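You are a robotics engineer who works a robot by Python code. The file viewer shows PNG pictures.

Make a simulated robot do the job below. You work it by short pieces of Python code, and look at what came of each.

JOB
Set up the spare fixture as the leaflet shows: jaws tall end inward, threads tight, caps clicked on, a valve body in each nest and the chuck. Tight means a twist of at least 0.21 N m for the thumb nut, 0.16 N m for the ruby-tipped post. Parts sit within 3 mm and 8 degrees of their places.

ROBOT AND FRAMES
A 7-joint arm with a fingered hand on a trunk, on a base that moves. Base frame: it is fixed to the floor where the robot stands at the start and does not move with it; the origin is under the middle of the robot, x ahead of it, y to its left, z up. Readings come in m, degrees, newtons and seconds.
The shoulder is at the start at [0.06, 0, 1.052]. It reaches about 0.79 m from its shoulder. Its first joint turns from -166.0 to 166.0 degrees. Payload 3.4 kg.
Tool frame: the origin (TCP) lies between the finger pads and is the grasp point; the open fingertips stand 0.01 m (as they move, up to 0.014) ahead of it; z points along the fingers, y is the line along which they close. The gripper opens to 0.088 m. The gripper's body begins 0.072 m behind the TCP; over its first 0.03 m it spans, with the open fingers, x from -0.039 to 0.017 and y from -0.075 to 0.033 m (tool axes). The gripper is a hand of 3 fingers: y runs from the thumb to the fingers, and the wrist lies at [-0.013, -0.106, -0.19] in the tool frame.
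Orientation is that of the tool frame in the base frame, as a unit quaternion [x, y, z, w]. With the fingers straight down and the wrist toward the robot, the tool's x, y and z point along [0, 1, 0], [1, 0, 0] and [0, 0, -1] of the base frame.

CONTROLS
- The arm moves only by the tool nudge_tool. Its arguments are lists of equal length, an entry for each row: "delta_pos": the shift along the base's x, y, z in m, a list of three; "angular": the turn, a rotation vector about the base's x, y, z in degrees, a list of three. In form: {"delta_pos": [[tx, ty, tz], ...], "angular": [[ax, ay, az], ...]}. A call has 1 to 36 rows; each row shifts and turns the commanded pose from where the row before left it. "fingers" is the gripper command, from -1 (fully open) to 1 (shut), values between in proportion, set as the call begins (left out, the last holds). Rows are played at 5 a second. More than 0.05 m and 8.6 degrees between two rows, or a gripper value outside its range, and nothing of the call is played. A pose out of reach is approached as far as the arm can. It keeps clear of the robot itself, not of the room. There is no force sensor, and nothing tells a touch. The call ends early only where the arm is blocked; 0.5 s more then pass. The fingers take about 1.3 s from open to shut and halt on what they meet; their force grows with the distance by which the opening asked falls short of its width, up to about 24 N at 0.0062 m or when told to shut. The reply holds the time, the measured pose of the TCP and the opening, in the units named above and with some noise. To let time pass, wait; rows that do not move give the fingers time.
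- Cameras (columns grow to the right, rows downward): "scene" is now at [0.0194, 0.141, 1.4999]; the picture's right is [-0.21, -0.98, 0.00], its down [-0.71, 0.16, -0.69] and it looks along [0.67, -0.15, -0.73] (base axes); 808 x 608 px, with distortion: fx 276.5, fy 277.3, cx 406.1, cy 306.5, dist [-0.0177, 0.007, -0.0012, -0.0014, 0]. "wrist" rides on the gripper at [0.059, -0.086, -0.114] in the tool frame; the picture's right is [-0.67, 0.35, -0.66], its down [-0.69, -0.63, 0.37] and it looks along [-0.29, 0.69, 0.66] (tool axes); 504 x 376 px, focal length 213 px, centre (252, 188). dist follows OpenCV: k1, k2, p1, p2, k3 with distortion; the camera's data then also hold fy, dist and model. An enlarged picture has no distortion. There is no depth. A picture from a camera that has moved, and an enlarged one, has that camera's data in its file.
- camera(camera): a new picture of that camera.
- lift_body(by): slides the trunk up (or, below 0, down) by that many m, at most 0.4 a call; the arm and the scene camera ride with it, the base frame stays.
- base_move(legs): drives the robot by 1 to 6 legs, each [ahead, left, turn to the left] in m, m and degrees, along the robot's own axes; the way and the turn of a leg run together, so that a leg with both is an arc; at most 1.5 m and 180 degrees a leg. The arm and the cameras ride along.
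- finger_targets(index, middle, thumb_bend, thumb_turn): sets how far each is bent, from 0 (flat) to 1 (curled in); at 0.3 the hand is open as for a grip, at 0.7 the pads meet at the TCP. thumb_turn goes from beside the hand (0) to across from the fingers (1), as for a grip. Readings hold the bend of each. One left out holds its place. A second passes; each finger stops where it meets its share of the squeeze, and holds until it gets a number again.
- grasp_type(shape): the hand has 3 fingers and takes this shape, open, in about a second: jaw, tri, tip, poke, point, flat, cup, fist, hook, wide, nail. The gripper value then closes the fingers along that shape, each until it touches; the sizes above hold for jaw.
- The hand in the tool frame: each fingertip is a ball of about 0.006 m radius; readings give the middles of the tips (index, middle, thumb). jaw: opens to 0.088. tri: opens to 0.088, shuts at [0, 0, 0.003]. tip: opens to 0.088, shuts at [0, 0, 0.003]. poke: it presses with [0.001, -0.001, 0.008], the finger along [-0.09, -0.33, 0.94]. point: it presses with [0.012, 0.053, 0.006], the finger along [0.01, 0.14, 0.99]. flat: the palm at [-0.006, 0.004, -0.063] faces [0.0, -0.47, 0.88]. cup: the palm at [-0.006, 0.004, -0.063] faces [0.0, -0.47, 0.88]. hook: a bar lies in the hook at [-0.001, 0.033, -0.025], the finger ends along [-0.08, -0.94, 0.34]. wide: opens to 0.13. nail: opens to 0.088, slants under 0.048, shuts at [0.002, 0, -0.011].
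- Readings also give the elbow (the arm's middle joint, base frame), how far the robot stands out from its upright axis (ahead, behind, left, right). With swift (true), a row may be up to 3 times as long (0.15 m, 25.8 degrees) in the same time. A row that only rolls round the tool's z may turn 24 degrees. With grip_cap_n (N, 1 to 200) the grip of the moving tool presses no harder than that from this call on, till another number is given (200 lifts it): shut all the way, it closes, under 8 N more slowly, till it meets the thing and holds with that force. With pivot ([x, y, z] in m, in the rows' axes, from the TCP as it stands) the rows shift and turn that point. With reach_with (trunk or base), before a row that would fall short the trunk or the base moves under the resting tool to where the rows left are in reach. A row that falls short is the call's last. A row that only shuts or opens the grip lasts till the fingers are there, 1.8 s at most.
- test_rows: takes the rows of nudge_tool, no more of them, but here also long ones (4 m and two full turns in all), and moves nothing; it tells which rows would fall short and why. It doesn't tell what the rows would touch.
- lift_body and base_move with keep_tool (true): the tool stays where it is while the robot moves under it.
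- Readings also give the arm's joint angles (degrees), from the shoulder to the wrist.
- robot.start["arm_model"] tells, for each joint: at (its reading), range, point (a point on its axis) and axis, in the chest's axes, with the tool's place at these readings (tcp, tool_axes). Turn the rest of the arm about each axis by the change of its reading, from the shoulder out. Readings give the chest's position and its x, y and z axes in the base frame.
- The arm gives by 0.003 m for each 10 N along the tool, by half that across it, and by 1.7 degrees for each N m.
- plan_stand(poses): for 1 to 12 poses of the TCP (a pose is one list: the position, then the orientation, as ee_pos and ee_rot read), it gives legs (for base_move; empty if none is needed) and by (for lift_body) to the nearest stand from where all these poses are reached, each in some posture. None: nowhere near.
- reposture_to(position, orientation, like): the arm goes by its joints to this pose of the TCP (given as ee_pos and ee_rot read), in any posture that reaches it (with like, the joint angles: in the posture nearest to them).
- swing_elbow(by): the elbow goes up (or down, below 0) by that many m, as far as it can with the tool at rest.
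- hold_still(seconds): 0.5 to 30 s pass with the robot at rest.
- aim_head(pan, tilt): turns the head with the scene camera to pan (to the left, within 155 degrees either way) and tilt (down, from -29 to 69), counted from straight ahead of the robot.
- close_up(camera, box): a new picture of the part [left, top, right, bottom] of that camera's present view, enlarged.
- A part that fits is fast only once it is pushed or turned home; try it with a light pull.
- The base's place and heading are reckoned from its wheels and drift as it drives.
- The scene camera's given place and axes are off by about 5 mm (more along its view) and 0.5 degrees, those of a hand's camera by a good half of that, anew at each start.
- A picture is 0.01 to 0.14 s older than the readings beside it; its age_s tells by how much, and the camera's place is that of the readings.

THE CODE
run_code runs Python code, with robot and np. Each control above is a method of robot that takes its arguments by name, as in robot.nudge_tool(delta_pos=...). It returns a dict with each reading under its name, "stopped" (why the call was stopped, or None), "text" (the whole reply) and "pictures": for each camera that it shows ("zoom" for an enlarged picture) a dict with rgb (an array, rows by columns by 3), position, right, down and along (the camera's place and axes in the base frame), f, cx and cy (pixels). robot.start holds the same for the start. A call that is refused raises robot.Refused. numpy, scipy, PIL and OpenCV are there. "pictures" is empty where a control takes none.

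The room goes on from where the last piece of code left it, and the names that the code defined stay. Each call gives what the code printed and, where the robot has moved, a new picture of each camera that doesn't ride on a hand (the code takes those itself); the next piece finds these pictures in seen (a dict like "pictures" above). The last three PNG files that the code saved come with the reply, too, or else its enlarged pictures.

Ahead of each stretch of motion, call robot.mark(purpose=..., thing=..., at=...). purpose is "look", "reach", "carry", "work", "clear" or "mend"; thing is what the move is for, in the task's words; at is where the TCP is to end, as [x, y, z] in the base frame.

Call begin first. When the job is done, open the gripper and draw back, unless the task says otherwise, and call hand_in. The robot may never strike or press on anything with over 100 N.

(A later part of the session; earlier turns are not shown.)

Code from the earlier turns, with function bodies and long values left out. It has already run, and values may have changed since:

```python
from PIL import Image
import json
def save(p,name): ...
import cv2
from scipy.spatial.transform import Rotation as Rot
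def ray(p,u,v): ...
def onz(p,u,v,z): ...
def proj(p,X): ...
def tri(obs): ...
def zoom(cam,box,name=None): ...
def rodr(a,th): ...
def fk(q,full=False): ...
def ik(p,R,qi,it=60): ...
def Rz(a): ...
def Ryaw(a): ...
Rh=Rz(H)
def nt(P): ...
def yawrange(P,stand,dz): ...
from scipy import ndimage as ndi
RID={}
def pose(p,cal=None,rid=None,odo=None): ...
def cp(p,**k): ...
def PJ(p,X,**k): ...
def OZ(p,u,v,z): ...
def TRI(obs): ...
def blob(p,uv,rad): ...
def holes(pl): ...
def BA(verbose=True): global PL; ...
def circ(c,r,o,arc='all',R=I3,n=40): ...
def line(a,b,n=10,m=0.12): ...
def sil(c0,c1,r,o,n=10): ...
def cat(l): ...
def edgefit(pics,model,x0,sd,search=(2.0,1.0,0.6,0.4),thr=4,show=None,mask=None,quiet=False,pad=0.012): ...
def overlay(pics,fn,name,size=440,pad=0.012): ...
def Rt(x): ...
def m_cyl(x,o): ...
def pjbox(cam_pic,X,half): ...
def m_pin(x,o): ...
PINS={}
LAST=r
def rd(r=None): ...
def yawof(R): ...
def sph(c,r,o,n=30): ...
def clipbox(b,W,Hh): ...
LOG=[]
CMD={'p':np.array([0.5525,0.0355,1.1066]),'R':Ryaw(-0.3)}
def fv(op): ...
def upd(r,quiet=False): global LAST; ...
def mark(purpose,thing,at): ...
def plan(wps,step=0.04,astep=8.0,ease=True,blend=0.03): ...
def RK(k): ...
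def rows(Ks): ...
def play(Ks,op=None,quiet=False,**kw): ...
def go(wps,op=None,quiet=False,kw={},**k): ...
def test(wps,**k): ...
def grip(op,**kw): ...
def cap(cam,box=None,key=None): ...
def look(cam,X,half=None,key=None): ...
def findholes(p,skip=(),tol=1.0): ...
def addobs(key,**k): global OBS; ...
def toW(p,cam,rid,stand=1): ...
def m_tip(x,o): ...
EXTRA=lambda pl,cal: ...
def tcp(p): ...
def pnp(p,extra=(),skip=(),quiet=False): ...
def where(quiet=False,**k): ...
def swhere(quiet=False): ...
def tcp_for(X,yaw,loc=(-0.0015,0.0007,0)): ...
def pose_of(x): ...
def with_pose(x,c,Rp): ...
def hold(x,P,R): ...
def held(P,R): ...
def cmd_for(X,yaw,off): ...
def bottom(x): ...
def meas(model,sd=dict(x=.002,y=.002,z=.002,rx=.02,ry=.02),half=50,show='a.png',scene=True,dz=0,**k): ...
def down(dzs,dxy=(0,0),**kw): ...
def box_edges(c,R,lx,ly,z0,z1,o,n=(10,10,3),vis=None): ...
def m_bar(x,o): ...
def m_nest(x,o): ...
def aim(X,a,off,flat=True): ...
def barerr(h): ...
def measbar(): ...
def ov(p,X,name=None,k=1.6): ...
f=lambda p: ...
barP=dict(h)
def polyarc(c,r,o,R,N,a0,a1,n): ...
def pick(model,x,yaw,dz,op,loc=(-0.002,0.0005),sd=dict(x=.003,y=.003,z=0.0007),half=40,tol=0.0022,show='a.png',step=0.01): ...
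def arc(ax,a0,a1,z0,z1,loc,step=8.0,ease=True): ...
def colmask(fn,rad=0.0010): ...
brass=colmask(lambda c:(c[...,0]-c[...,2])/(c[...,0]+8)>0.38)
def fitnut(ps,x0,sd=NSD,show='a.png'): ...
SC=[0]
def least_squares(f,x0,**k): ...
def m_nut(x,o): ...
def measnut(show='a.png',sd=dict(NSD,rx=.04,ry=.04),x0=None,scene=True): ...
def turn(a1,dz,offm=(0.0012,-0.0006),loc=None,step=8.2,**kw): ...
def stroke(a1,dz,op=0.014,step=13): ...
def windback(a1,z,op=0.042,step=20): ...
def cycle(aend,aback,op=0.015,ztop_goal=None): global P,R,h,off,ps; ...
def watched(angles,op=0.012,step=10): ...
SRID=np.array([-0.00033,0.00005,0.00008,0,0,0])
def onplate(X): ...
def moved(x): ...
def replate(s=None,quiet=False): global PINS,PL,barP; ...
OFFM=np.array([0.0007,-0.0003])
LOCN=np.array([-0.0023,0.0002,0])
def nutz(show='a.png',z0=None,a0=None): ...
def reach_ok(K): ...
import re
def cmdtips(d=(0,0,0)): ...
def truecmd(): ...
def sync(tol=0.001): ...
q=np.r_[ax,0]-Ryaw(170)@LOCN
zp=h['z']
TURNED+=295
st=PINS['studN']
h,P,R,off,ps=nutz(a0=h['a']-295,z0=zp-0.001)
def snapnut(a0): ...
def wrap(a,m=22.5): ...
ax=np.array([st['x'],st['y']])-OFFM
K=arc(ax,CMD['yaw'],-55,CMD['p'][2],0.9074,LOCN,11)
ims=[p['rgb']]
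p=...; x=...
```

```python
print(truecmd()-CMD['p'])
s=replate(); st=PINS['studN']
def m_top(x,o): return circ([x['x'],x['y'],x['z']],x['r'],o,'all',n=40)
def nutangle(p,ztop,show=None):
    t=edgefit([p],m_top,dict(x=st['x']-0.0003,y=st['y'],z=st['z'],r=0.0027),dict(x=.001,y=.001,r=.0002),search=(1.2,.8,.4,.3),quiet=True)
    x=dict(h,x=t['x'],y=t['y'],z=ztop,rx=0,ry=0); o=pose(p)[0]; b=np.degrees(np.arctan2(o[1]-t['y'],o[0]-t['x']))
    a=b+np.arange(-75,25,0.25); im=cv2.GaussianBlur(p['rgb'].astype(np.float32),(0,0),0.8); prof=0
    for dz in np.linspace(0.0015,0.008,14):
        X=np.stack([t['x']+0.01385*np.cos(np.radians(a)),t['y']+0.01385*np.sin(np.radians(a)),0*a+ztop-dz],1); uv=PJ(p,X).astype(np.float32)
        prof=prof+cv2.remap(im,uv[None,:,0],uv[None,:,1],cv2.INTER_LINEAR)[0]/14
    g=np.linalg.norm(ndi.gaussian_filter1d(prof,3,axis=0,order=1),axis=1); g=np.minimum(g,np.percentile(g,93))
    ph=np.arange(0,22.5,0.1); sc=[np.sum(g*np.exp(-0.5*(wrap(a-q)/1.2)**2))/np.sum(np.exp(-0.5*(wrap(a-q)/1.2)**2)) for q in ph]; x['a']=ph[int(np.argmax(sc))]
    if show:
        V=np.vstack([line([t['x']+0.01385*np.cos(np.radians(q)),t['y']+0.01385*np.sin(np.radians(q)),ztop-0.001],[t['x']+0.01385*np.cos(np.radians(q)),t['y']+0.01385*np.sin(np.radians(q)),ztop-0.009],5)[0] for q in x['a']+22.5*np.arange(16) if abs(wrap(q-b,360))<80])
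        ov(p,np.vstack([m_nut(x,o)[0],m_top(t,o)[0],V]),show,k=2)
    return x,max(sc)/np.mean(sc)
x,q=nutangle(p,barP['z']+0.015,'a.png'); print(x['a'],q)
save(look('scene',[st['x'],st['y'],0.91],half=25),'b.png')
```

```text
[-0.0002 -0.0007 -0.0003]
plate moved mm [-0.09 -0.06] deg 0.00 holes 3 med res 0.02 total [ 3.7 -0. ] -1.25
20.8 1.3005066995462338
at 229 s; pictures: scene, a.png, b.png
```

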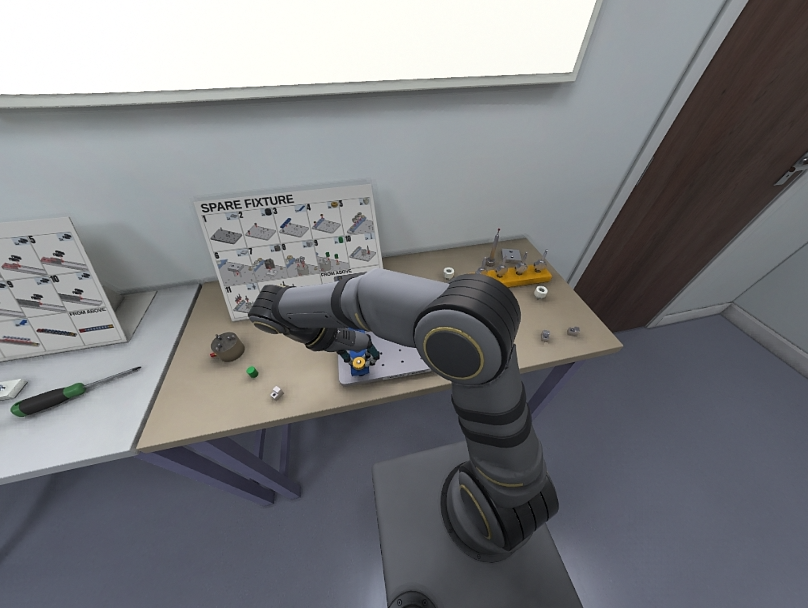

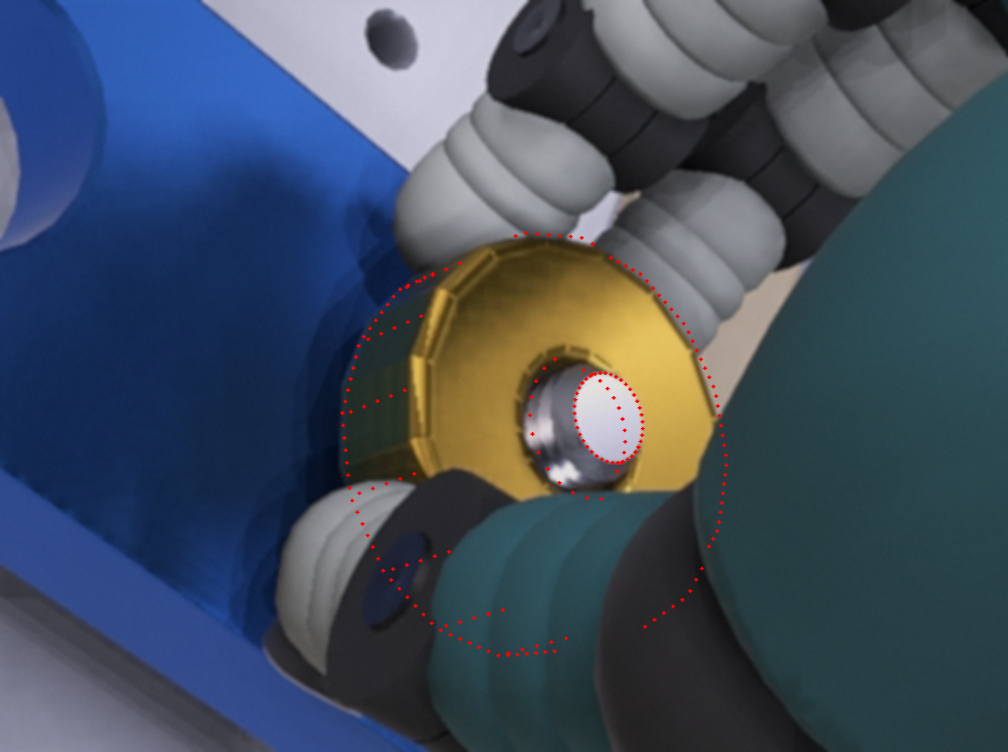

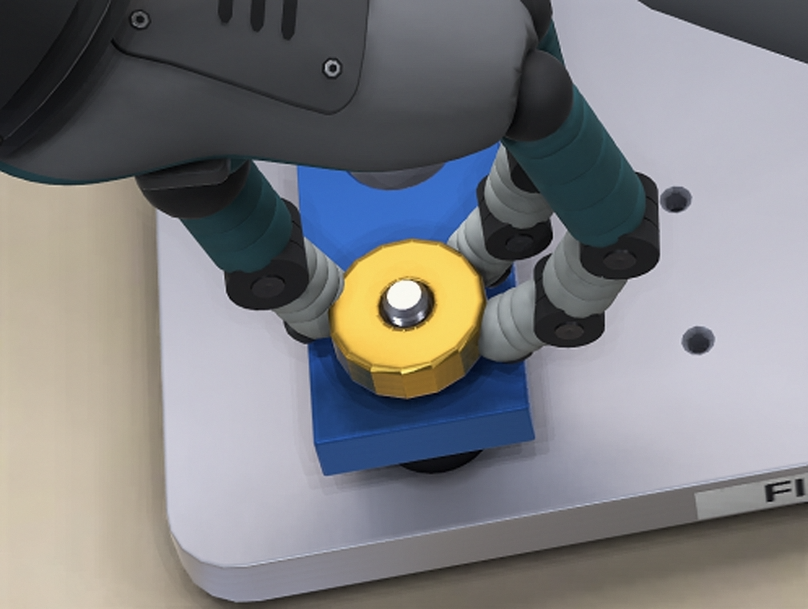

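```python
def facet(p,c,ztop,r=0.01385,N=16,rng=(-50,50),zs=(0.0015,0.008),show=None):
    o=pose(p)[0]; b=np.degrees(np.arctan2(o[1]-c[1],o[0]-c[0])); per=360/N
    a=b+np.arange(rng[0],rng[1],0.25); im=cv2.GaussianBlur(p['rgb'].astype(np.float32),(0,0),0.5); prof=0
    pt=lambda a,dz: np.stack([c[0]+r*np.cos(np.radians(a)),c[1]+r*np.sin(np.radians(a)),0*a+ztop-dz],-1)
    for dz in np.linspace(*zs,14):
        uv=PJ(p,pt(a,dz)).astype(np.float32); prof=prof+cv2.remap(im,uv[None,:,0],uv[None,:,1],cv2.INTER_CUBIC)[0]/14
    g=np.linalg.norm(ndi.gaussian_filter1d(prof,3,axis=0,order=1),axis=1); g=np.sqrt(g)
    z=np.sum((g-g.mean())*np.hanning(len(g))**0.5*np.exp(1j*np.radians(a*N))); ph=(np.degrees(np.angle(z))/N)%per
    if show:
        V=np.vstack([pt(np.array([q]),dz) for q in ph+per*np.arange(N) if abs(wrap(q-b,360))<80 for dz in(-0.002,0.0115)])
        overlay([p],lambda o:V,show,pad=0.012)
    return ph,abs(z)/np.sum(np.abs(g-g.mean()))
def sfacet(show=None):
    p=look('scene',[st['x'],st['y'],0.905]); RID[p['rid']]=SRID.copy()
    t=edgefit([p],m_top,dict(x=st['x'],y=st['y'],z=st['z'],r=0.0028),dict(x=.001,y=.001),search=(1.2,.8,.4),quiet=True)
    ph,q=facet(p,(t['x'],t['y']),barP['z']+0.015,show=show); print('  scene facet %.1f (q %.2f)'%(ph,q),'stud at',np.round([(t['x']-st['x'])*1e3,(t['y']-st['y'])*1e3],2),'thumb',LAST['fingertips'][2],'op',LAST['opening']); return ph
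ph=sfacet('a.png')
for i in range(2):
    play(arc(ax,CMD['yaw'],CMD['yaw']-14,CMD['p'][2],CMD['p'][2],LOCN,7,ease=False))
    where(); ph2=sfacet('bc'[i]+'.png'); print('  lag',wrap(ph2-(ph-14))); 
    if abs(wrap(ph2-ph))<2.5: break
    ph=ph2
```

```text
scene facet 11.7 (q 0.28) stud at [-0.12  0.05] thumb [0.0006, -0.017, 0.0021] op 0.0175
#87 t=230.4 P [0.5223 0.3352 0.9068] yaw -110.8 err mm [ 4.3 -1.8 -0.6] deg [-0.   -0.11  0.15] op 0.0181 q [-15  25  33  94 -25 101 164] chest z 0.9726 
w87 holes 11 med 0.07 corr [-0.95  0.9  -0.18] [-0.13 -0.14  0.08]
tcp [0.5212 0.3348 0.9066] off mm [ 3.28 -2.15 -0.78] deg [-0.01 -0.28  0.27]
  scene facet 0.7 (q 0.27) stud at [-0.02  0.16] thumb [-0.0015, -0.0171, 0.0022] op 0.0181
  lag 3.004586665229157
#88 t=231.3 P [0.5215 0.3335 0.9083] yaw -125.0 err mm [ 3.8 -2.9  0.9] deg [ 0.    0.   -0.01] op 0.0177 q [-17  26  27  90 -18 103 172] chest z 0.9728 
w88 holes 11 med 0.03 corr [-0.34  1.17  0.12] [-0.06 -0.01  0.13]
tcp [0.52   0.3337 0.9064] off mm [ 2.31 -2.75 -0.96] deg [-0.14 -0.04  0.09]
  scene facet 8.7 (q 0.25) stud at [0.05 0.1 ] thumb [-0.0002, -0.0165, 0.0022] op 0.0177
  lag -0.43919654084171356
at 231 s; pictures: scene, a.png, b.png, c.png
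```

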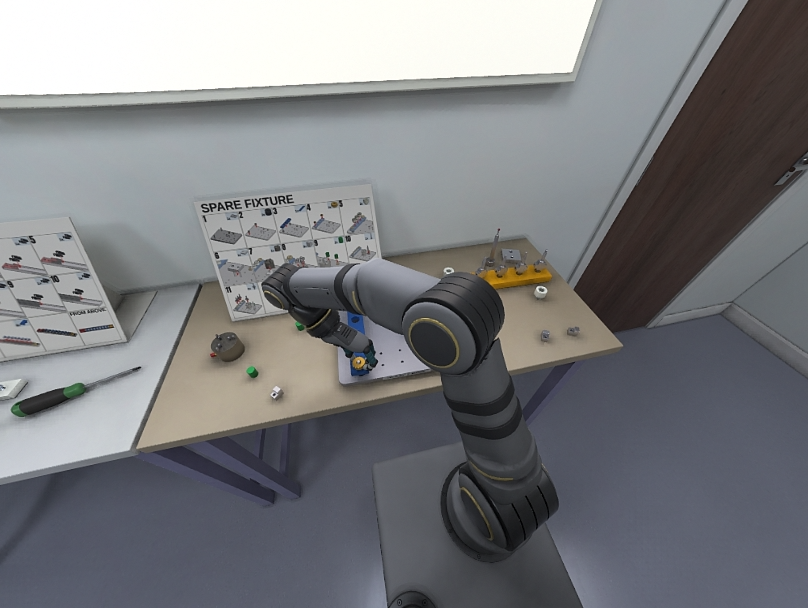

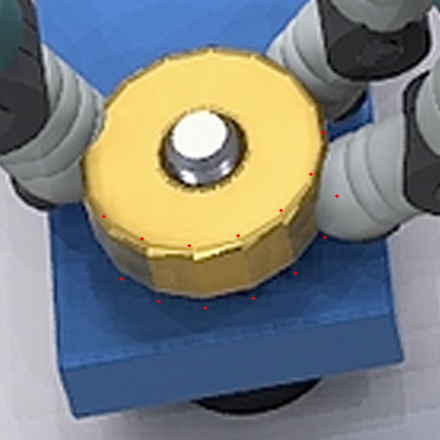

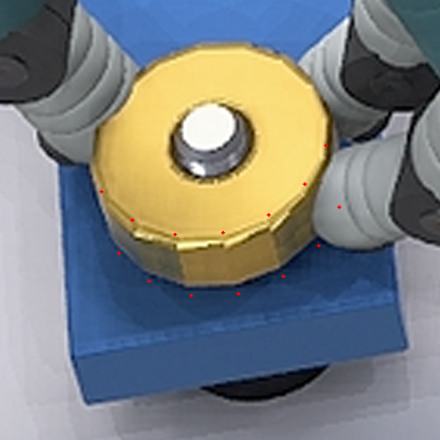

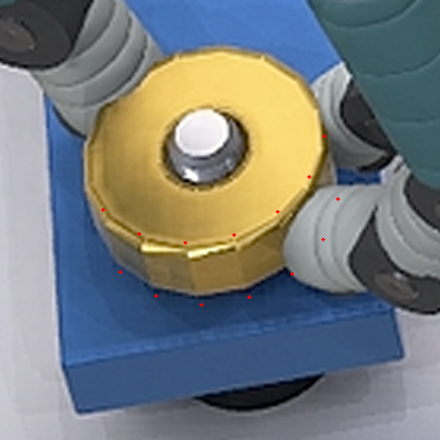

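```python
ph=ph2; LOCN=np.array([-0.0012,0.0002,0]); OFFM=np.array([0.001,-0.0003]); ax=np.array([st['x'],st['y']])-OFFM
windback(-45,0.9074,step=16); sync(); where()
ph=sfacet('a.png')
grip(0.012); where(); ph=sfacet()
stuck=0
while CMD['yaw']>-118:
    play(arc(ax,CMD['yaw'],CMD['yaw']-12,CMD['p'][2],CMD['p'][2],LOCN,6,ease=False))
    P,R,off=where(); ph2=sfacet('b.png'); d=wrap(ph2-ph+6)-6; print('  nut turned %.1f'%d); ph=ph2
    if d>-5 or LAST['fingertips'][2][0]<-0.0045 or np.abs(off).max()>0.0045: break
```

```text
#89 t=234.3 P [0.5164 0.3368 0.9071] yaw -44.8 err mm [ 0.4 -1.7 -0.3] deg [-0.19 -0.12  0.15] op 0.0424 q [-16   0  35 122 -41  68 115] chest z 0.9709 
no holes w89
tcp [0.5166 0.336  0.9076] off mm [ 0.62 -2.57  0.24] deg [-0.2  -0.26  0.14]
  scene facet 0.8 (q 0.38) stud at [0.06 0.02] thumb [-0.0001, -0.0283, 0.0014] op 0.0424
#90 t=235.7 P [0.5141 0.3355 0.9047] yaw -45.2 err mm [-1.9 -3.1 -2.7] deg [-0.23 -0.28 -0.21] op 0.0149 q [-16   0  35 122 -41  68 115] chest z 0.9709 
no holes w90
tcp [0.5149 0.3356 0.9065] off mm [-1.16 -2.97 -0.92] deg [-0.2  -0.32 -0.09]
  scene facet 8.8 (q 0.39) stud at [0.56 1.71] thumb [-0.001, -0.0133, 0.0021] op 0.0149
#91 t=236.7 P [0.5146 0.3367 0.9059] yaw -56.9 err mm [-1.6 -1.7 -1.5] deg [-0.46 -0.1   0.05] op 0.0156 q [-17   6  35 116 -40  77 124] chest z 0.9709 
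w91 holes 1 med 0.01 corr [-0.15  0.2  -0.41] [ 0.03  0.02 -0.  ]
tcp [0.5148 0.3363 0.9067] off mm [-1.45 -2.06 -0.73] deg [-0.32 -0.22  0.17]
  scene facet 2.6 (q 0.13) stud at [0. 0.] thumb [-0.0018, -0.0151, 0.0023] op 0.0156
  nut turned -6.2
#92 t=237.7 P [0.5145 0.3367 0.9057] yaw -69.0 err mm [-1.8 -1.5 -1.7] deg [-0.54 -0.2  -0.01] op 0.0159 q [-18  11  34 111 -38  84 134] chest z 0.9709 
w92 holes 2 med 0.02 corr [ 0.11  0.77 -0.59] [ 0.06 -0.02 -0.  ]
tcp [0.515  0.3358 0.9061] off mm [-1.39 -2.33 -1.26] deg [-0.5  -0.17  0.08]
  scene facet 14.3 (q 0.26) stud at [-0.06  0.12] thumb [-0.0018, -0.0151, 0.0023] op 0.0159
  nut turned -10.8
#93 t=238.8 P [0.5144 0.3368 0.9056] yaw -80.9 err mm [-2.1 -1.1 -1.8] deg [-0.17 -0.28  0.06] op 0.0155 q [-19  15  32 106 -34  90 142] chest z 0.9709 
w93 holes 4 med 0.03 corr [-0.76  1.07 -0.26] [0.02 0.02 0.04]
tcp [0.5146 0.3366 0.9066] off mm [-1.84 -1.3  -0.82] deg [-0.09 -0.27  0.11]
  scene facet 1.0 (q 0.28) stud at [-0.07  0.09] thumb [-0.0013, -0.0151, 0.0018] op 0.0155
  nut turned -13.2
#94 t=239.7 P [0.5147 0.3371 0.9058] yaw -92.8 err mm [-1.8 -0.5 -1.6] deg [-0.24  0.08  0.24] op 0.0153 q [-20  19  30 101 -30  95 150] chest z 0.9709 
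w94 holes 6 med 0.05 corr [-0.59  0.8  -0.51] [ 0.04 -0.03 -0.  ]
tcp [0.5143 0.3374 0.9064] off mm [-2.25 -0.3  -0.99] deg [-0.22 -0.01  0.26]
  scene facet 18.7 (q 0.09) stud at [-0.1   0.12] thumb [-0.0019, -0.0142, 0.0017] op 0.0153
  nut turned -4.8
at 240 s; pictures: scene, a.png, b.png
```

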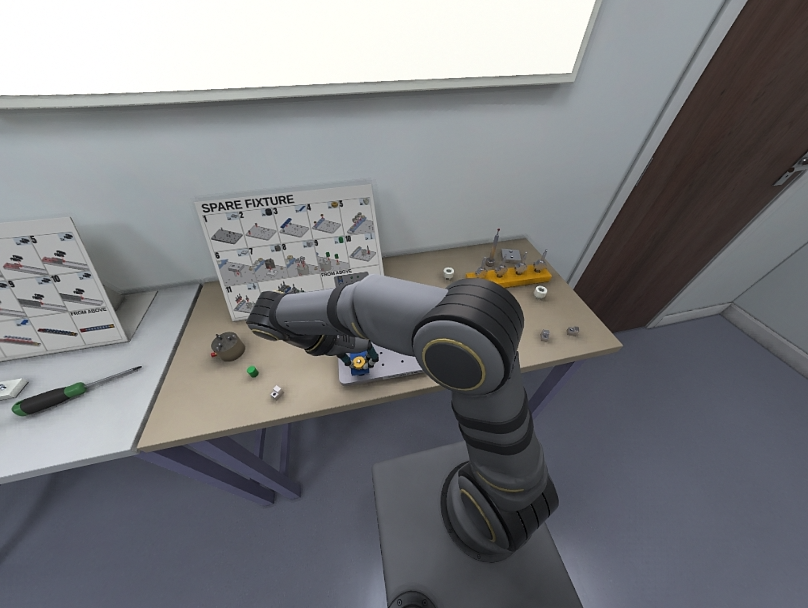

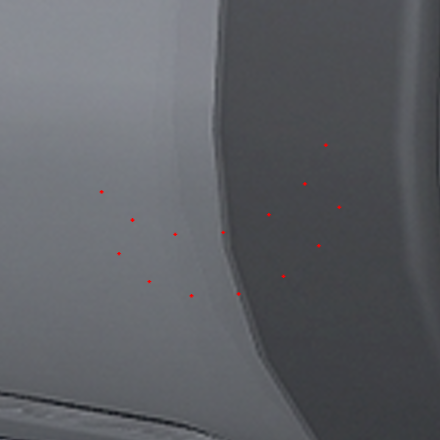

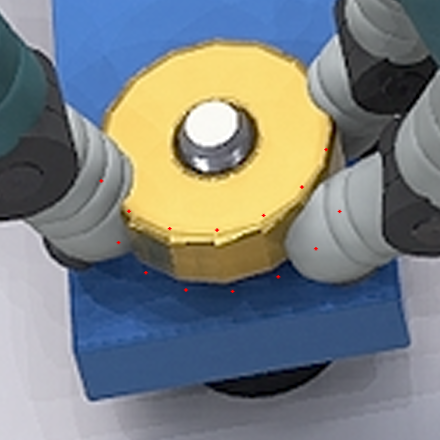

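```python
ims=[]
def crop(p,X,hw=0.022,size=440):
    uv=PJ(p,X); k=size/(2*hw*p['f']/np.linalg.norm(np.array(X)-pose(p)[0]))
    return cv2.warpAffine(p['rgb'],np.array([[k,0,size/2-k*uv[0]],[0,k,size/2-k*uv[1]]]),(size,size),flags=cv2.INTER_CUBIC)
Xn=[st['x'],st['y'],0.906]
ims.append(crop(look('scene',Xn),Xn))
ax=ax+[0.002,0.0]
for i in range(2):
    play(arc(ax,CMD['yaw'],CMD['yaw']-10,CMD['p'][2],CMD['p'][2],LOCN,5,ease=False))
    P,R,off=where(); ph2=sfacet('b.png'); d=wrap(ph2-ph+6)-6; print('  nut turned %.1f'%d,'loc',np.round(R.T@(np.array(Xn)-P)*1e3,1),LAST['fingertips']); ph=ph2
    ims.append(crop(look('scene',Xn),Xn))
    if LAST['fingertips'][2][0]<-0.0055 or np.abs(off).max()>0.005: break
Image.fromarray(np.hstack(ims)).save('a.png')
```

```text
#95 t=240.7 P [0.5163 0.3374 0.9066] yaw -102.3 err mm [-2.2 -0.1 -0.8] deg [-0.36  0.32  0.7 ] op 0.0153 q [-20  22  29  97 -27  98 157] chest z 0.9709 
w95 holes 7 med 0.03 corr [0.18 0.34 0.13] [-0.08 -0.17  0.08]
tcp [0.5151 0.3374 0.9065] off mm [-3.46 -0.03 -0.93] deg [-0.4   0.17  0.74]
  scene facet 11.8 (q 0.10) stud at [-0.04  0.13] thumb [-0.0038, -0.0146, 0.0021] op 0.0153
  nut turned -6.9 loc [ 1.3 -0.1  0.5] [[0.0047, 0.0131, 0.0031], [-0.01, 0.0126, 0.0031], [-0.0038, -0.0146, 0.0021]]
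#96 t=241.8 P [0.5187 0.3365 0.9074] yaw -113.0 err mm [ 0.2 -0.8  0. ] deg [-0.11  0.12  0.05] op 0.0156 q [-20  24  27  93 -22 101 163] chest z 0.9709 
w96 holes 12 med 0.04 corr [-0.8   1.06 -1.02] [-0.1   0.    0.03]
tcp [0.5185 0.3362 0.9067] off mm [-0.01 -1.01 -0.74] deg [-0.11 -0.02  0.19]
  scene facet 7.5 (q 0.12) stud at [-0.07  0.13] thumb [0.0076, -0.0132, 0.002] op 0.0156
  nut turned -4.3 loc [-2.4 -0.1  0.7] [[0.0045, 0.0121, 0.003], [-0.0106, 0.014, 0.004], [0.0076, -0.0132, 0.002]]
at 242 s; pictures: scene, b.png, a.png
```

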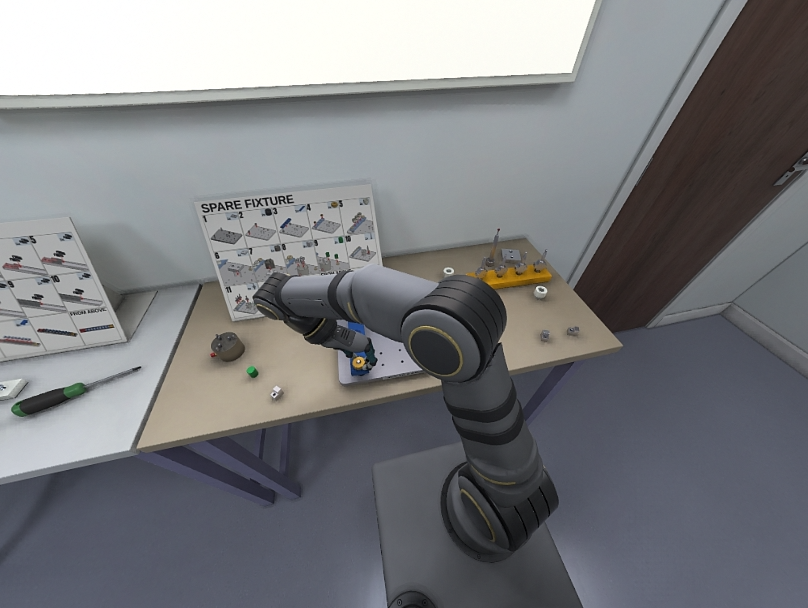

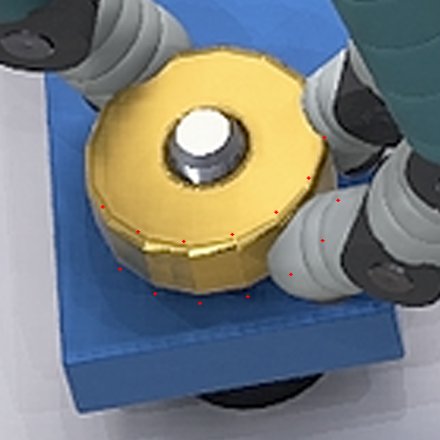

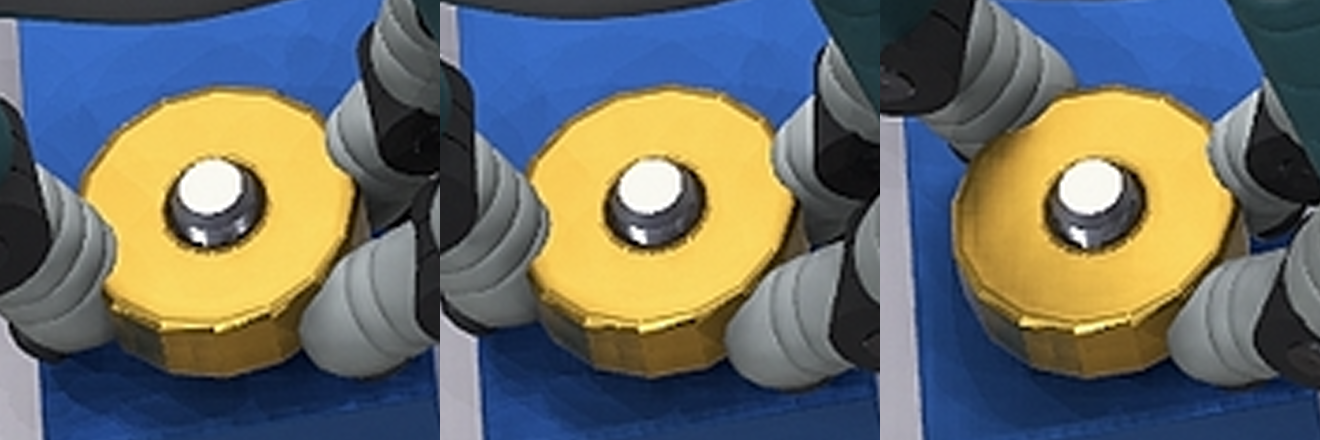

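```python
grip(0.042); where(); sync()
LOCN=np.array([-0.002,0.0002,0]); ax=np.array([st['x'],st['y']])-np.array([0.0008,-0.0012])
play(arc(ax,CMD['yaw'],-68,CMD['p'][2],0.9078,LOCN,14),swift=True)
def state(tag=''):
    P,R,off=where(True); w=np.degrees(Rot.from_matrix(R@CMD['R'].T).as_rotvec())
    p=look('scene',Xn); RID[p['rid']]=SRID.copy(); ims.append(crop(p,Xn,size=360))
    ph,q=facet(p,(st['x']-0.00006,st['y']+0.00012),barP['z']+0.015,rng=(-35,35))
    print(tag,'yaw %.0f twistlag %.2f facet %.1f q %.2f'%(CMD['yaw'],w[2],ph,q),'off',np.round(off*1e3,1),'loc',np.round(R.T@(np.array(Xn)-P)*1e3,1)[:2],'op',LAST['opening'],'tips',np.round(np.array(LAST['fingertips'])[:,:2]*1e3,1).tolist()); return ph,w[2],off
ims=[]
state('open')
grip(0.011); ph,_,_=state('gripped')
for i in range(4):
    play(arc(ax,CMD['yaw'],CMD['yaw']-6,CMD['p'][2],CMD['p'][2],LOCN,6,ease=False),quiet=True)
    ph2,tw,off=state(); d=wrap(ph2-ph); ph=ph2
    if abs(LAST['fingertips'][2][0])>0.0058 or np.abs(off).max()>0.005: break
while len(ims)%3: ims.append(ims[0]*0)
Image.fromarray(np.vstack([np.hstack(ims[i:i+3]) for i in range(0,len(ims),3)])).save('a.png')
```

```text
#97 t=243.3 P [0.5201 0.3369 0.9082] yaw -113.0 err mm [ 1.6 -0.3  0.8] deg [0.   0.   0.05] op 0.0413 q [-20  24  27  93 -22 101 164] chest z 0.9709 
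w97 holes 12 med 0.04 corr [ 0.07  0.94 -0.32] [-0.1  -0.1  -0.01]
tcp [0.5181 0.3368 0.9072] off mm [-0.42 -0.44 -0.18] deg [-0.11 -0.04  0.13]
#98 t=244.8 P [0.5176 0.339  0.9077] yaw -68.1 err mm [ 0.3 -0.4 -0.1] deg [-0.3   0.13 -0.09] op 0.0419 q [-20  11  32 111 -38  83 132] chest z 0.9709 
open yaw -68 twistlag -0.01 facet 9.0 q 0.30 off [-0.7 -2.1 -1.1] loc [-0.3 -0. ] op 0.0419 tips [[5.5, 27.5], [-10.0, 26.7], [-0.2, -27.5]]
#99 t=246.3 P [0.5179 0.3392 0.9077] yaw -68.2 err mm [ 0.6 -0.2 -0.1] deg [-0.36 -0.01 -0.21] op 0.0163 q [-20  11  32 111 -38  83 132] chest z 0.9709 
gripped yaw -68 twistlag -0.09 facet 9.7 q 0.29 off [-0.3 -1.9 -1.3] loc [-0.7 -0. ] op 0.0163 tips [[7.3, 14.2], [-10.6, 14.7], [1.7, -16.5]]
 yaw -74 twistlag 0.03 facet 9.0 q 0.27 off [ 0.4 -1.1 -1.1] loc [-1.7  0.4] op 0.0165 tips [[5.6, 13.5], [-9.3, 14.9], [-0.7, -17.1]]
 yaw -80 twistlag 0.17 facet 8.2 q 0.28 off [ 0.8 -0.7 -0.9] loc [-2.1  0.7] op 0.0165 tips [[7.2, 13.4], [-10.2, 16.0], [-3.0, -16.3]]
 yaw -86 twistlag 0.45 facet 6.1 q 0.28 off [ 1.7 -1.1 -0.8] loc [-2.9  0.2] op 0.016 tips [[5.3, 13.1], [-10.2, 16.0], [-3.4, -16.6]]
 yaw -92 twistlag 0.46 facet 1.8 q 0.30 off [ 1.2 -1.1 -0.8] loc [-2.4  0.3] op 0.0162 tips [[5.3, 13.1], [-8.8, 15.5], [-1.6, -17.4]]
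at 249 s; pictures: scene, a.png
```

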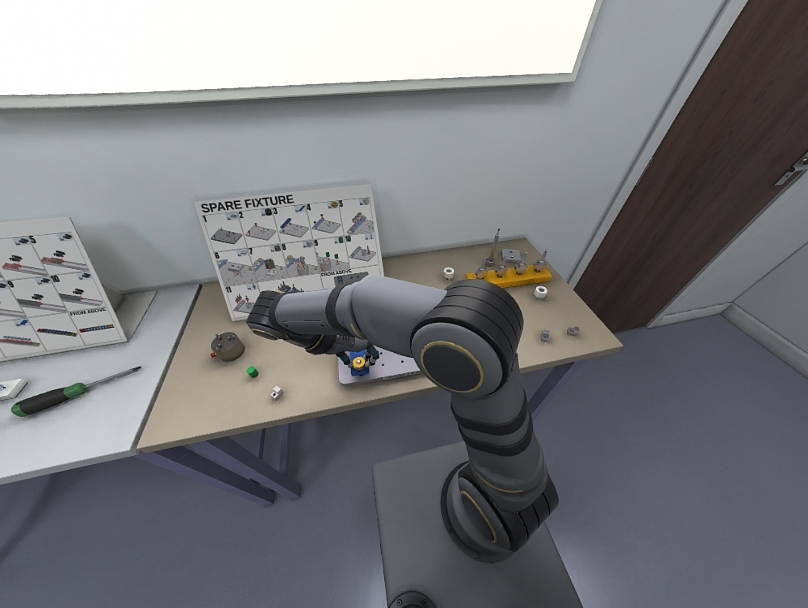

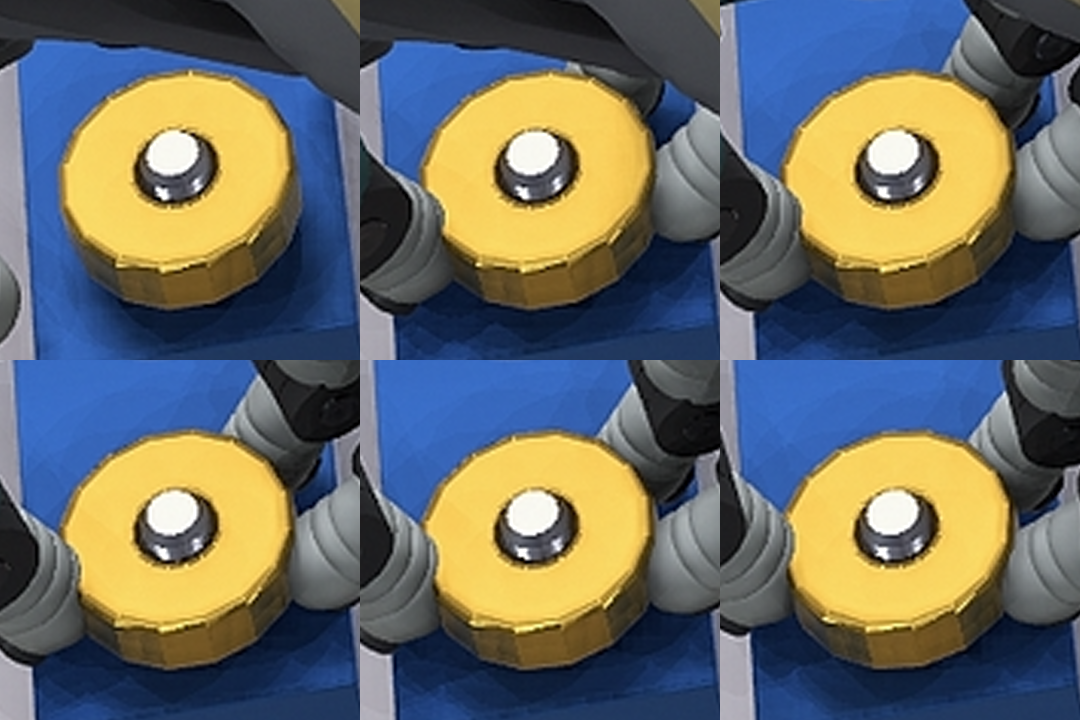

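```python
ims=[]
for i in range(5):
    play(arc(ax,CMD['yaw'],CMD['yaw']-6,CMD['p'][2],CMD['p'][2],LOCN,6,ease=False),quiet=True)
    ph2,tw,off=state(); d=wrap(ph2-ph); ph=ph2; print('   turned %.1f'%d)
    if abs(LAST['fingertips'][2][0])>0.0058 or np.abs(off).max()>0.005: break
while len(ims)%3: ims.append(ims[0]*0)
Image.fromarray(np.vstack([np.hstack(ims[i:i+3]) for i in range(0,len(ims),3)])).save('a.png')
```

```text
yaw -98 twistlag -0.10 facet 1.6 q 0.31 off [ 4.  -5.8 -1.6] loc [-5.8 -3.9] op 0.0135 tips [[5.6, 8.3], [-9.8, 13.6], [11.2, 1.2]]
   turned -0.3
at 250 s; pictures: scene, a.png
```

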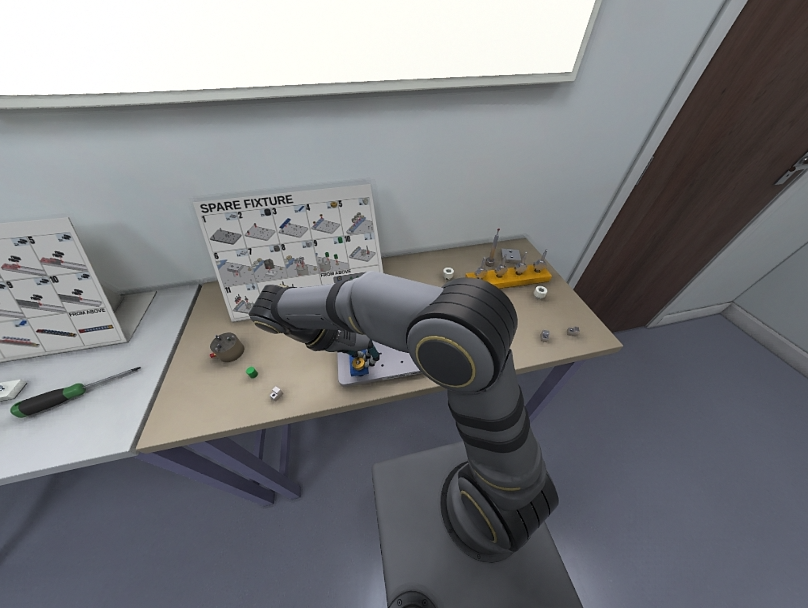

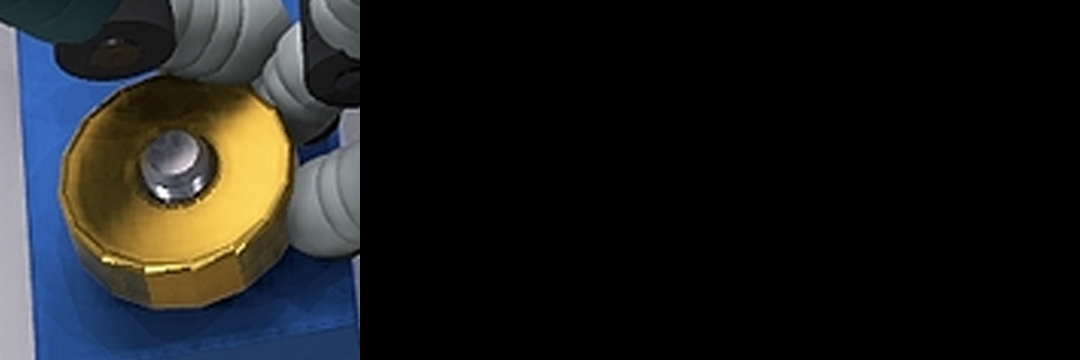

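```python
print(LAST['fingertips'],LAST['bend'])
print([(l['n'],l['r']['bend'][3],l['r']['fingertips'][2][0]) for l in LOG if l['n'] in(45,46,58,59,61,62,63,64,95,96,97,99,101,102,103,104)])
save(look('scene',[st['x'],st['y'],0.91],half=25),'b.png')
```

```text
[[0.0056, 0.0083, 0.0021], [-0.0098, 0.0136, 0.0035], [0.0112, 0.0012, -0.0038]] [0.7, 0.64, 0.78, 0.96]
[(45, 1.0, -0.0005), (46, 1.0, -0.0005), (58, 1.0, -0.0015), (59, 1.0, -0.0059), (61, 1.0, -0.0001), (62, 1.0, -0.0051), (63, 1.0, -0.0073), (64, 0.98, 0.0089), (95, 1.0, -0.0038), (96, 0.96, 0.0076), (97, 1.0, 0.0014), (99, 1.0, 0.0017), (101, 1.0, -0.003), (102, 1.0, -0.0034), (103, 1.0, -0.0016), (104, 0.96, 0.0112)]
at 250 s; pictures: b.png
```

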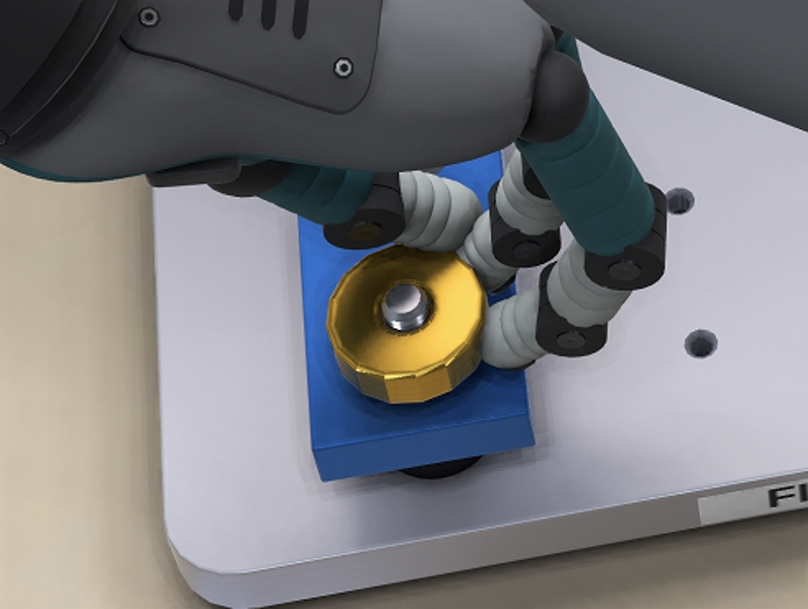

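```python
mark('mend','second thumb nut',CMD['p'])
p0=CMD['p']+[0.005,-0.003,0.002]
play(np.array([np.r_[p0,CMD['yaw'],0,0]]*5),op=0.044); print(LAST['fingertips']); sync()
replate(); st=PINS['studN']; Xn=[st['x'],st['y'],0.906]
mark('work','second thumb nut',CMD['p'])
LOCN=np.array([0.0008,0.0,0]); ax=np.array([st['x'],st['y']])-np.array([0.0,-0.0012])
play(arc(ax,CMD['yaw'],-66,CMD['p'][2],0.9078,LOCN,8))
ims=[]; state('open')
Image.fromarray(np.hstack(ims)).save('a.png')
```

```text
#105 t=251.7 P [0.5241 0.3351 0.9082] yaw -98.0 err mm [ 1.6 -0.3 -1.6] deg [-0.34 -0.03 -0.04] op 0.0447 q [-19  21  30  98 -30  97 153] chest z 0.9711 
[[0.0056, 0.0278, 0.0045], [-0.0089, 0.0288, 0.0043], [-0.0002, -0.0287, 0.003]]
too few holes
#106 t=253.2 P [0.5154 0.3378 0.9062] yaw -66.1 err mm [-0.2 -0.3 -1.6] deg [-0.26  0.02 -0.14] op 0.0442 q [-18  10  34 112 -38  82 131] chest z 0.9711 
open yaw -66 twistlag -0.15 facet 1.3 q 0.30 off [-0.4 -2.2 -1.7] loc [ 1.5 -0.7] op 0.0442 tips [[5.6, 27.8], [-8.9, 28.8], [-0.2, -28.7]]
at 253 s; pictures: scene, a.png
```

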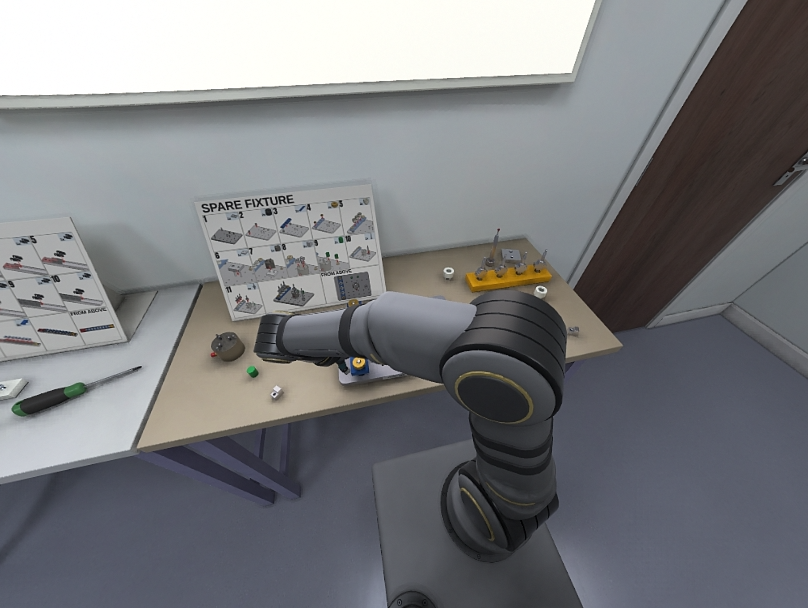

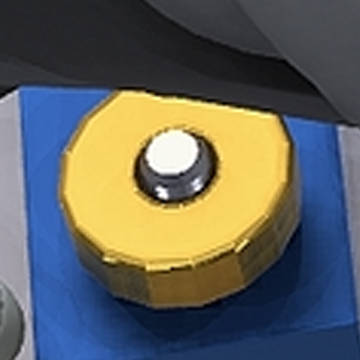

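```python
ims=[]
grip(0.010); ph,_,_=state('gripped'); still=0
for i in range(8):
    play(arc(ax,CMD['yaw'],CMD['yaw']-6,CMD['p'][2],CMD['p'][2],LOCN,6,ease=False),quiet=True)
    ph2,tw,off=state(); d=wrap(ph2-ph); ph=ph2
    still=still+1 if abs(d)<0.6 and i>=2 else 0
    if LAST['fingertips'][2][0]>0.0015 or LAST['fingertips'][2][0]<-0.009 or np.abs(off).max()>0.0055 or still>=2: break
ims=ims[-6:]
while len(ims)%3: ims.append(ims[0]*0)
Image.fromarray(np.vstack([np.hstack(ims[i:i+3]) for i in range(0,len(ims),3)])).save('a.png')
```

```text
#107 t=254.6 P [0.515  0.3376 0.9058] yaw -66.3 err mm [-0.6 -0.6 -2. ] deg [-0.26  0.02 -0.26] op 0.0183 q [-18  10  34 112 -38  82 131] chest z 0.971 
gripped yaw -66 twistlag -0.19 facet 1.6 q 0.34 off [-0.8 -2.2 -2.2] loc [ 1.9 -0.6] op 0.0183 tips [[5.4, 15.9], [-9.1, 14.7], [-1.3, -16.7]]
 yaw -72 twistlag 0.22 facet 2.1 q 0.28 off [-1.8 -1.  -1.3] loc [2.5 0.7] op 0.0172 tips [[7.9, 14.0], [-9.0, 13.1], [-1.6, -16.0]]
 yaw -78 twistlag 0.47 facet 1.5 q 0.34 off [-1.7 -0.4 -1. ] loc [2.3 1.1] op 0.0171 tips [[9.2, 14.8], [-9.0, 13.1], [-3.7, -15.8]]
 yaw -84 twistlag 0.75 facet 1.3 q 0.10 off [-4.3 -1.7 -1.3] loc [5.2 0. ] op 0.0175 tips [[3.6, 15.9], [-8.1, 12.2], [-2.2, -15.9]]
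 yaw -90 twistlag 0.80 facet 1.9 q 0.18 off [-4.2 -1.1 -1. ] loc [5.  0.1] op 0.0171 tips [[3.6, 15.9], [-8.1, 12.2], [-2.8, -15.9]]
at 258 s; pictures: scene, a.png
```

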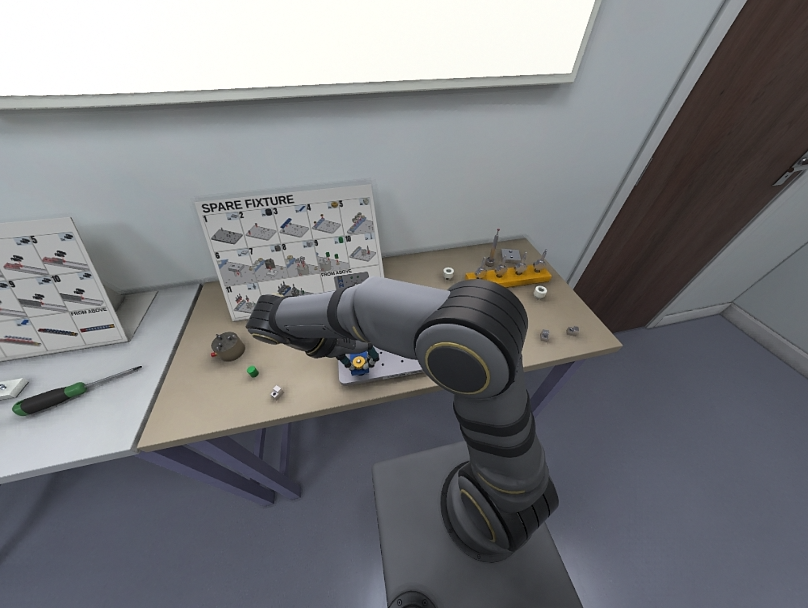

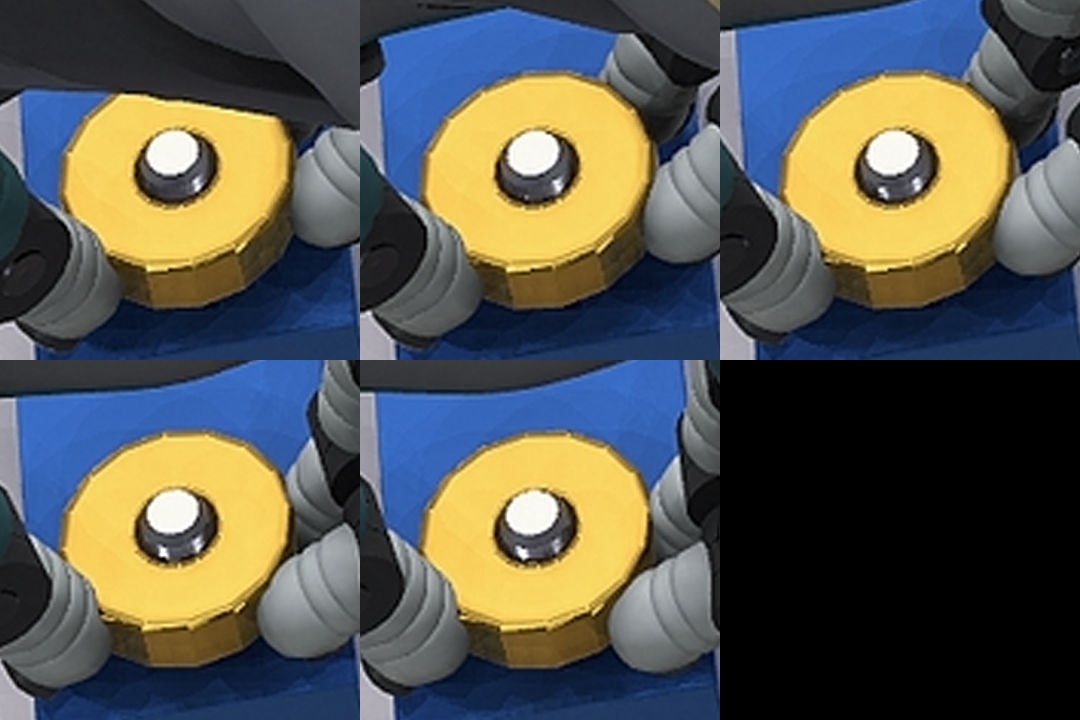

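```python
ims=[]
grip(0.040); state('released'); sync()
LOCN=np.array([-0.0008,0.0,0]); q=np.r_[ax,0]-Ryaw(CMD['yaw'])@LOCN
go([([q[0],q[1],0.9105],None)]); grip(0.010); state('gripped'); z0=where(True)[0][2]; c0=CMD['p'][2]
for i in range(4):
    down([0.0018,0.0035],quiet=True); P,R,off=where(True)
    print('cmd down %.1f hand down %.2f'%((c0-CMD['p'][2])*1e3,(z0-P[2])*1e3),np.round(off*1e3,1),LAST['fingertips'],LAST['opening'])
    ims.append(look('wrist',P,half=36)['rgb'][8:368,72:432])
    if z0-P[2]>0.0038 or np.abs(off[:2]).max()>0.004: break
Image.fromarray(np.hstack(ims[2:])).save('a.png')
```

```text
#112 t=259.4 P [0.5165 0.3379 0.9081] yaw -89.8 err mm [ 1.  -0.5  0.3] deg [-0.13  0.09  0.16] op 0.0403 q [-20  18  30 102 -31  94 148] chest z 0.9722 
released yaw -90 twistlag 0.37 facet 22.3 q 0.33 off [-0.5 -1.3 -0.4] loc [ 1.3 -0.1] op 0.0403 tips [[5.3, 25.9], [-9.2, 25.3], [-0.6, -26.9]]
#113 t=260.0 P [0.5171 0.3367 0.9111] yaw -89.8 err mm [-0.1 -1.7  0.6] deg [-0.13  0.09  0.16] op 0.0403 q [-20  18  30 101 -31  94 148] chest z 0.9722 
#114 t=261.4 P [0.5178 0.3396 0.9109] yaw -89.8 err mm [0.7 1.2 0.4] deg [-0.13  0.09  0.16] op 0.0158 q [-20  18  30 101 -31  94 148] chest z 0.9722 
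gripped yaw -90 twistlag 0.38 facet 0.0 q 0.32 off [ 0.1  0.3 -0.8] loc [-0.9  1.5] op 0.0158 tips [[14.3, 7.9], [-9.3, 16.1], [-0.7, -15.5]]
cmd down 3.5 hand down 0.91 [ 1.9 -1.2  1.8] [[0.0031, 0.014, 0.0031], [-0.0104, 0.015, 0.0028], [-0.0018, -0.0166, 0.0015]] 0.0167
cmd down 7.0 hand down 1.72 [ 2.3 -1.3  4.5] [[0.0044, 0.0132, 0.0028], [-0.0104, 0.015, 0.0028], [-0.0018, -0.0166, 0.0015]] 0.0168
cmd down 10.5 hand down 2.86 [ 0.1 -1.1  6.8] [[0.0083, 0.0126, 0.0033], [-0.0088, 0.0155, 0.0019], [0.0006, -0.0168, 0.002]] 0.0169
cmd down 14.0 hand down 7.61 [ 6.  -7.2  5.6] [[0.0018, 0.0038, 0.0003], [-0.009, 0.0085, -0.0003], [0.0077, 0.0095, -0.0095]] 0.0137
at 265 s; pictures: scene, a.png
```

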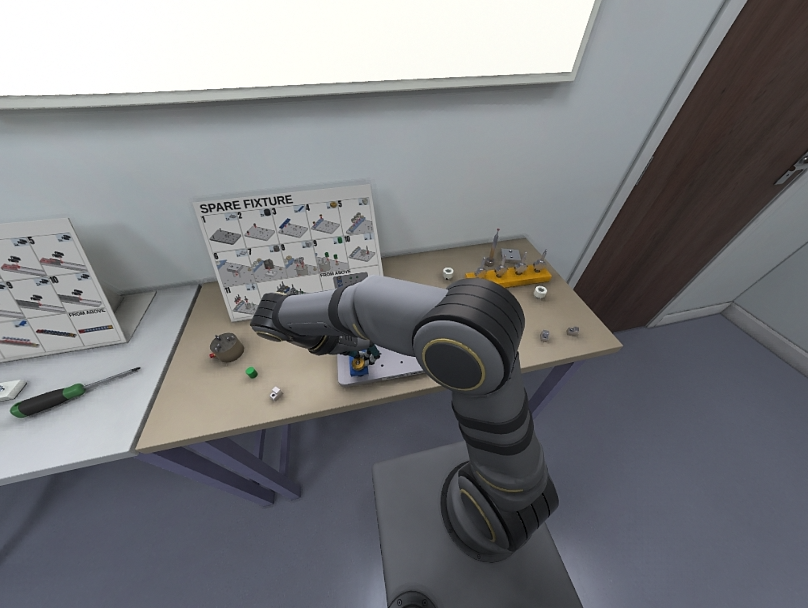

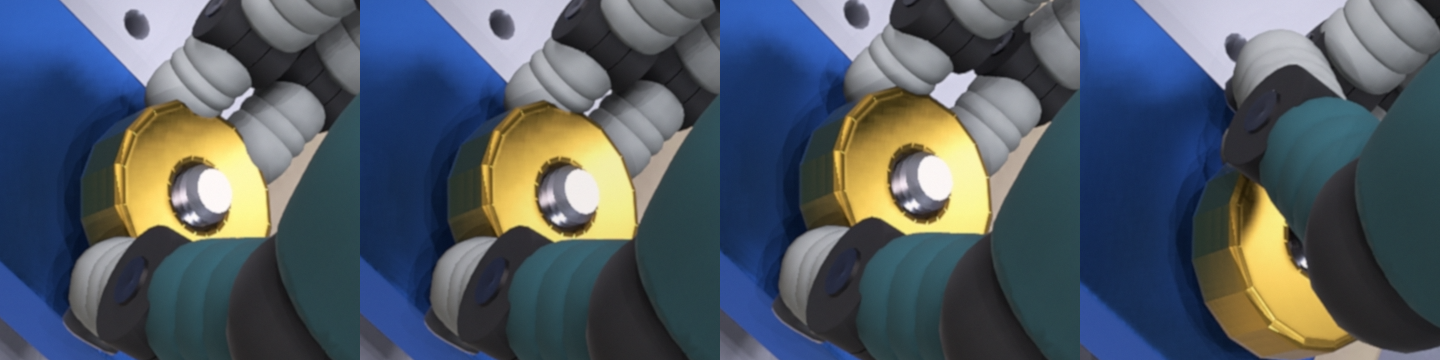

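```python
mark('clear','second thumb nut',CMD['p']+[0,0,0.05])
p0=CMD['p']+[0.004,-0.005,0]
play(np.array([np.r_[p0+[0,0,dz],-90,0,0] for dz in(0.004,0.008,0.014,0.026,0.040,0.050)]),grip_cap_n=2)
sync(); print(LAST['fingertips'])
s=replate(); st=PINS['studN']; Xn=[st['x'],st['y'],0.906]; ims=[]; state(); save(look('scene',[0.59,0.22,0.867]),'a.png')
pr=look('scene',[0.70,-0.06,0.86],key='sR'); RID[pr['rid']]=SRID.copy(); save(pr,'b.png')
```

```text
#119 t=267.0 P [0.5194 0.3344 0.9467] yaw -90.0 err mm [-1.7  0.9  0.2] deg [-0.11 -0.02  0.05] op 0.0109 q [-19  15  30  98 -31  99 143] chest z 0.9716 
[[0.0056, 0.0115, 0.0036], [-0.0091, 0.0113, 0.0029], [-0.0013, -0.0116, 0.0029]]
too few holes
 yaw -90 twistlag 0.09 facet 15.9 q 0.26 off [-1.7  0.1 -0. ] loc [-3.  -3.8] op 0.0109 tips [[5.6, 11.5], [-9.1, 11.3], [-1.3, -11.6]]
at 267 s; pictures: scene, a.png, b.png
```

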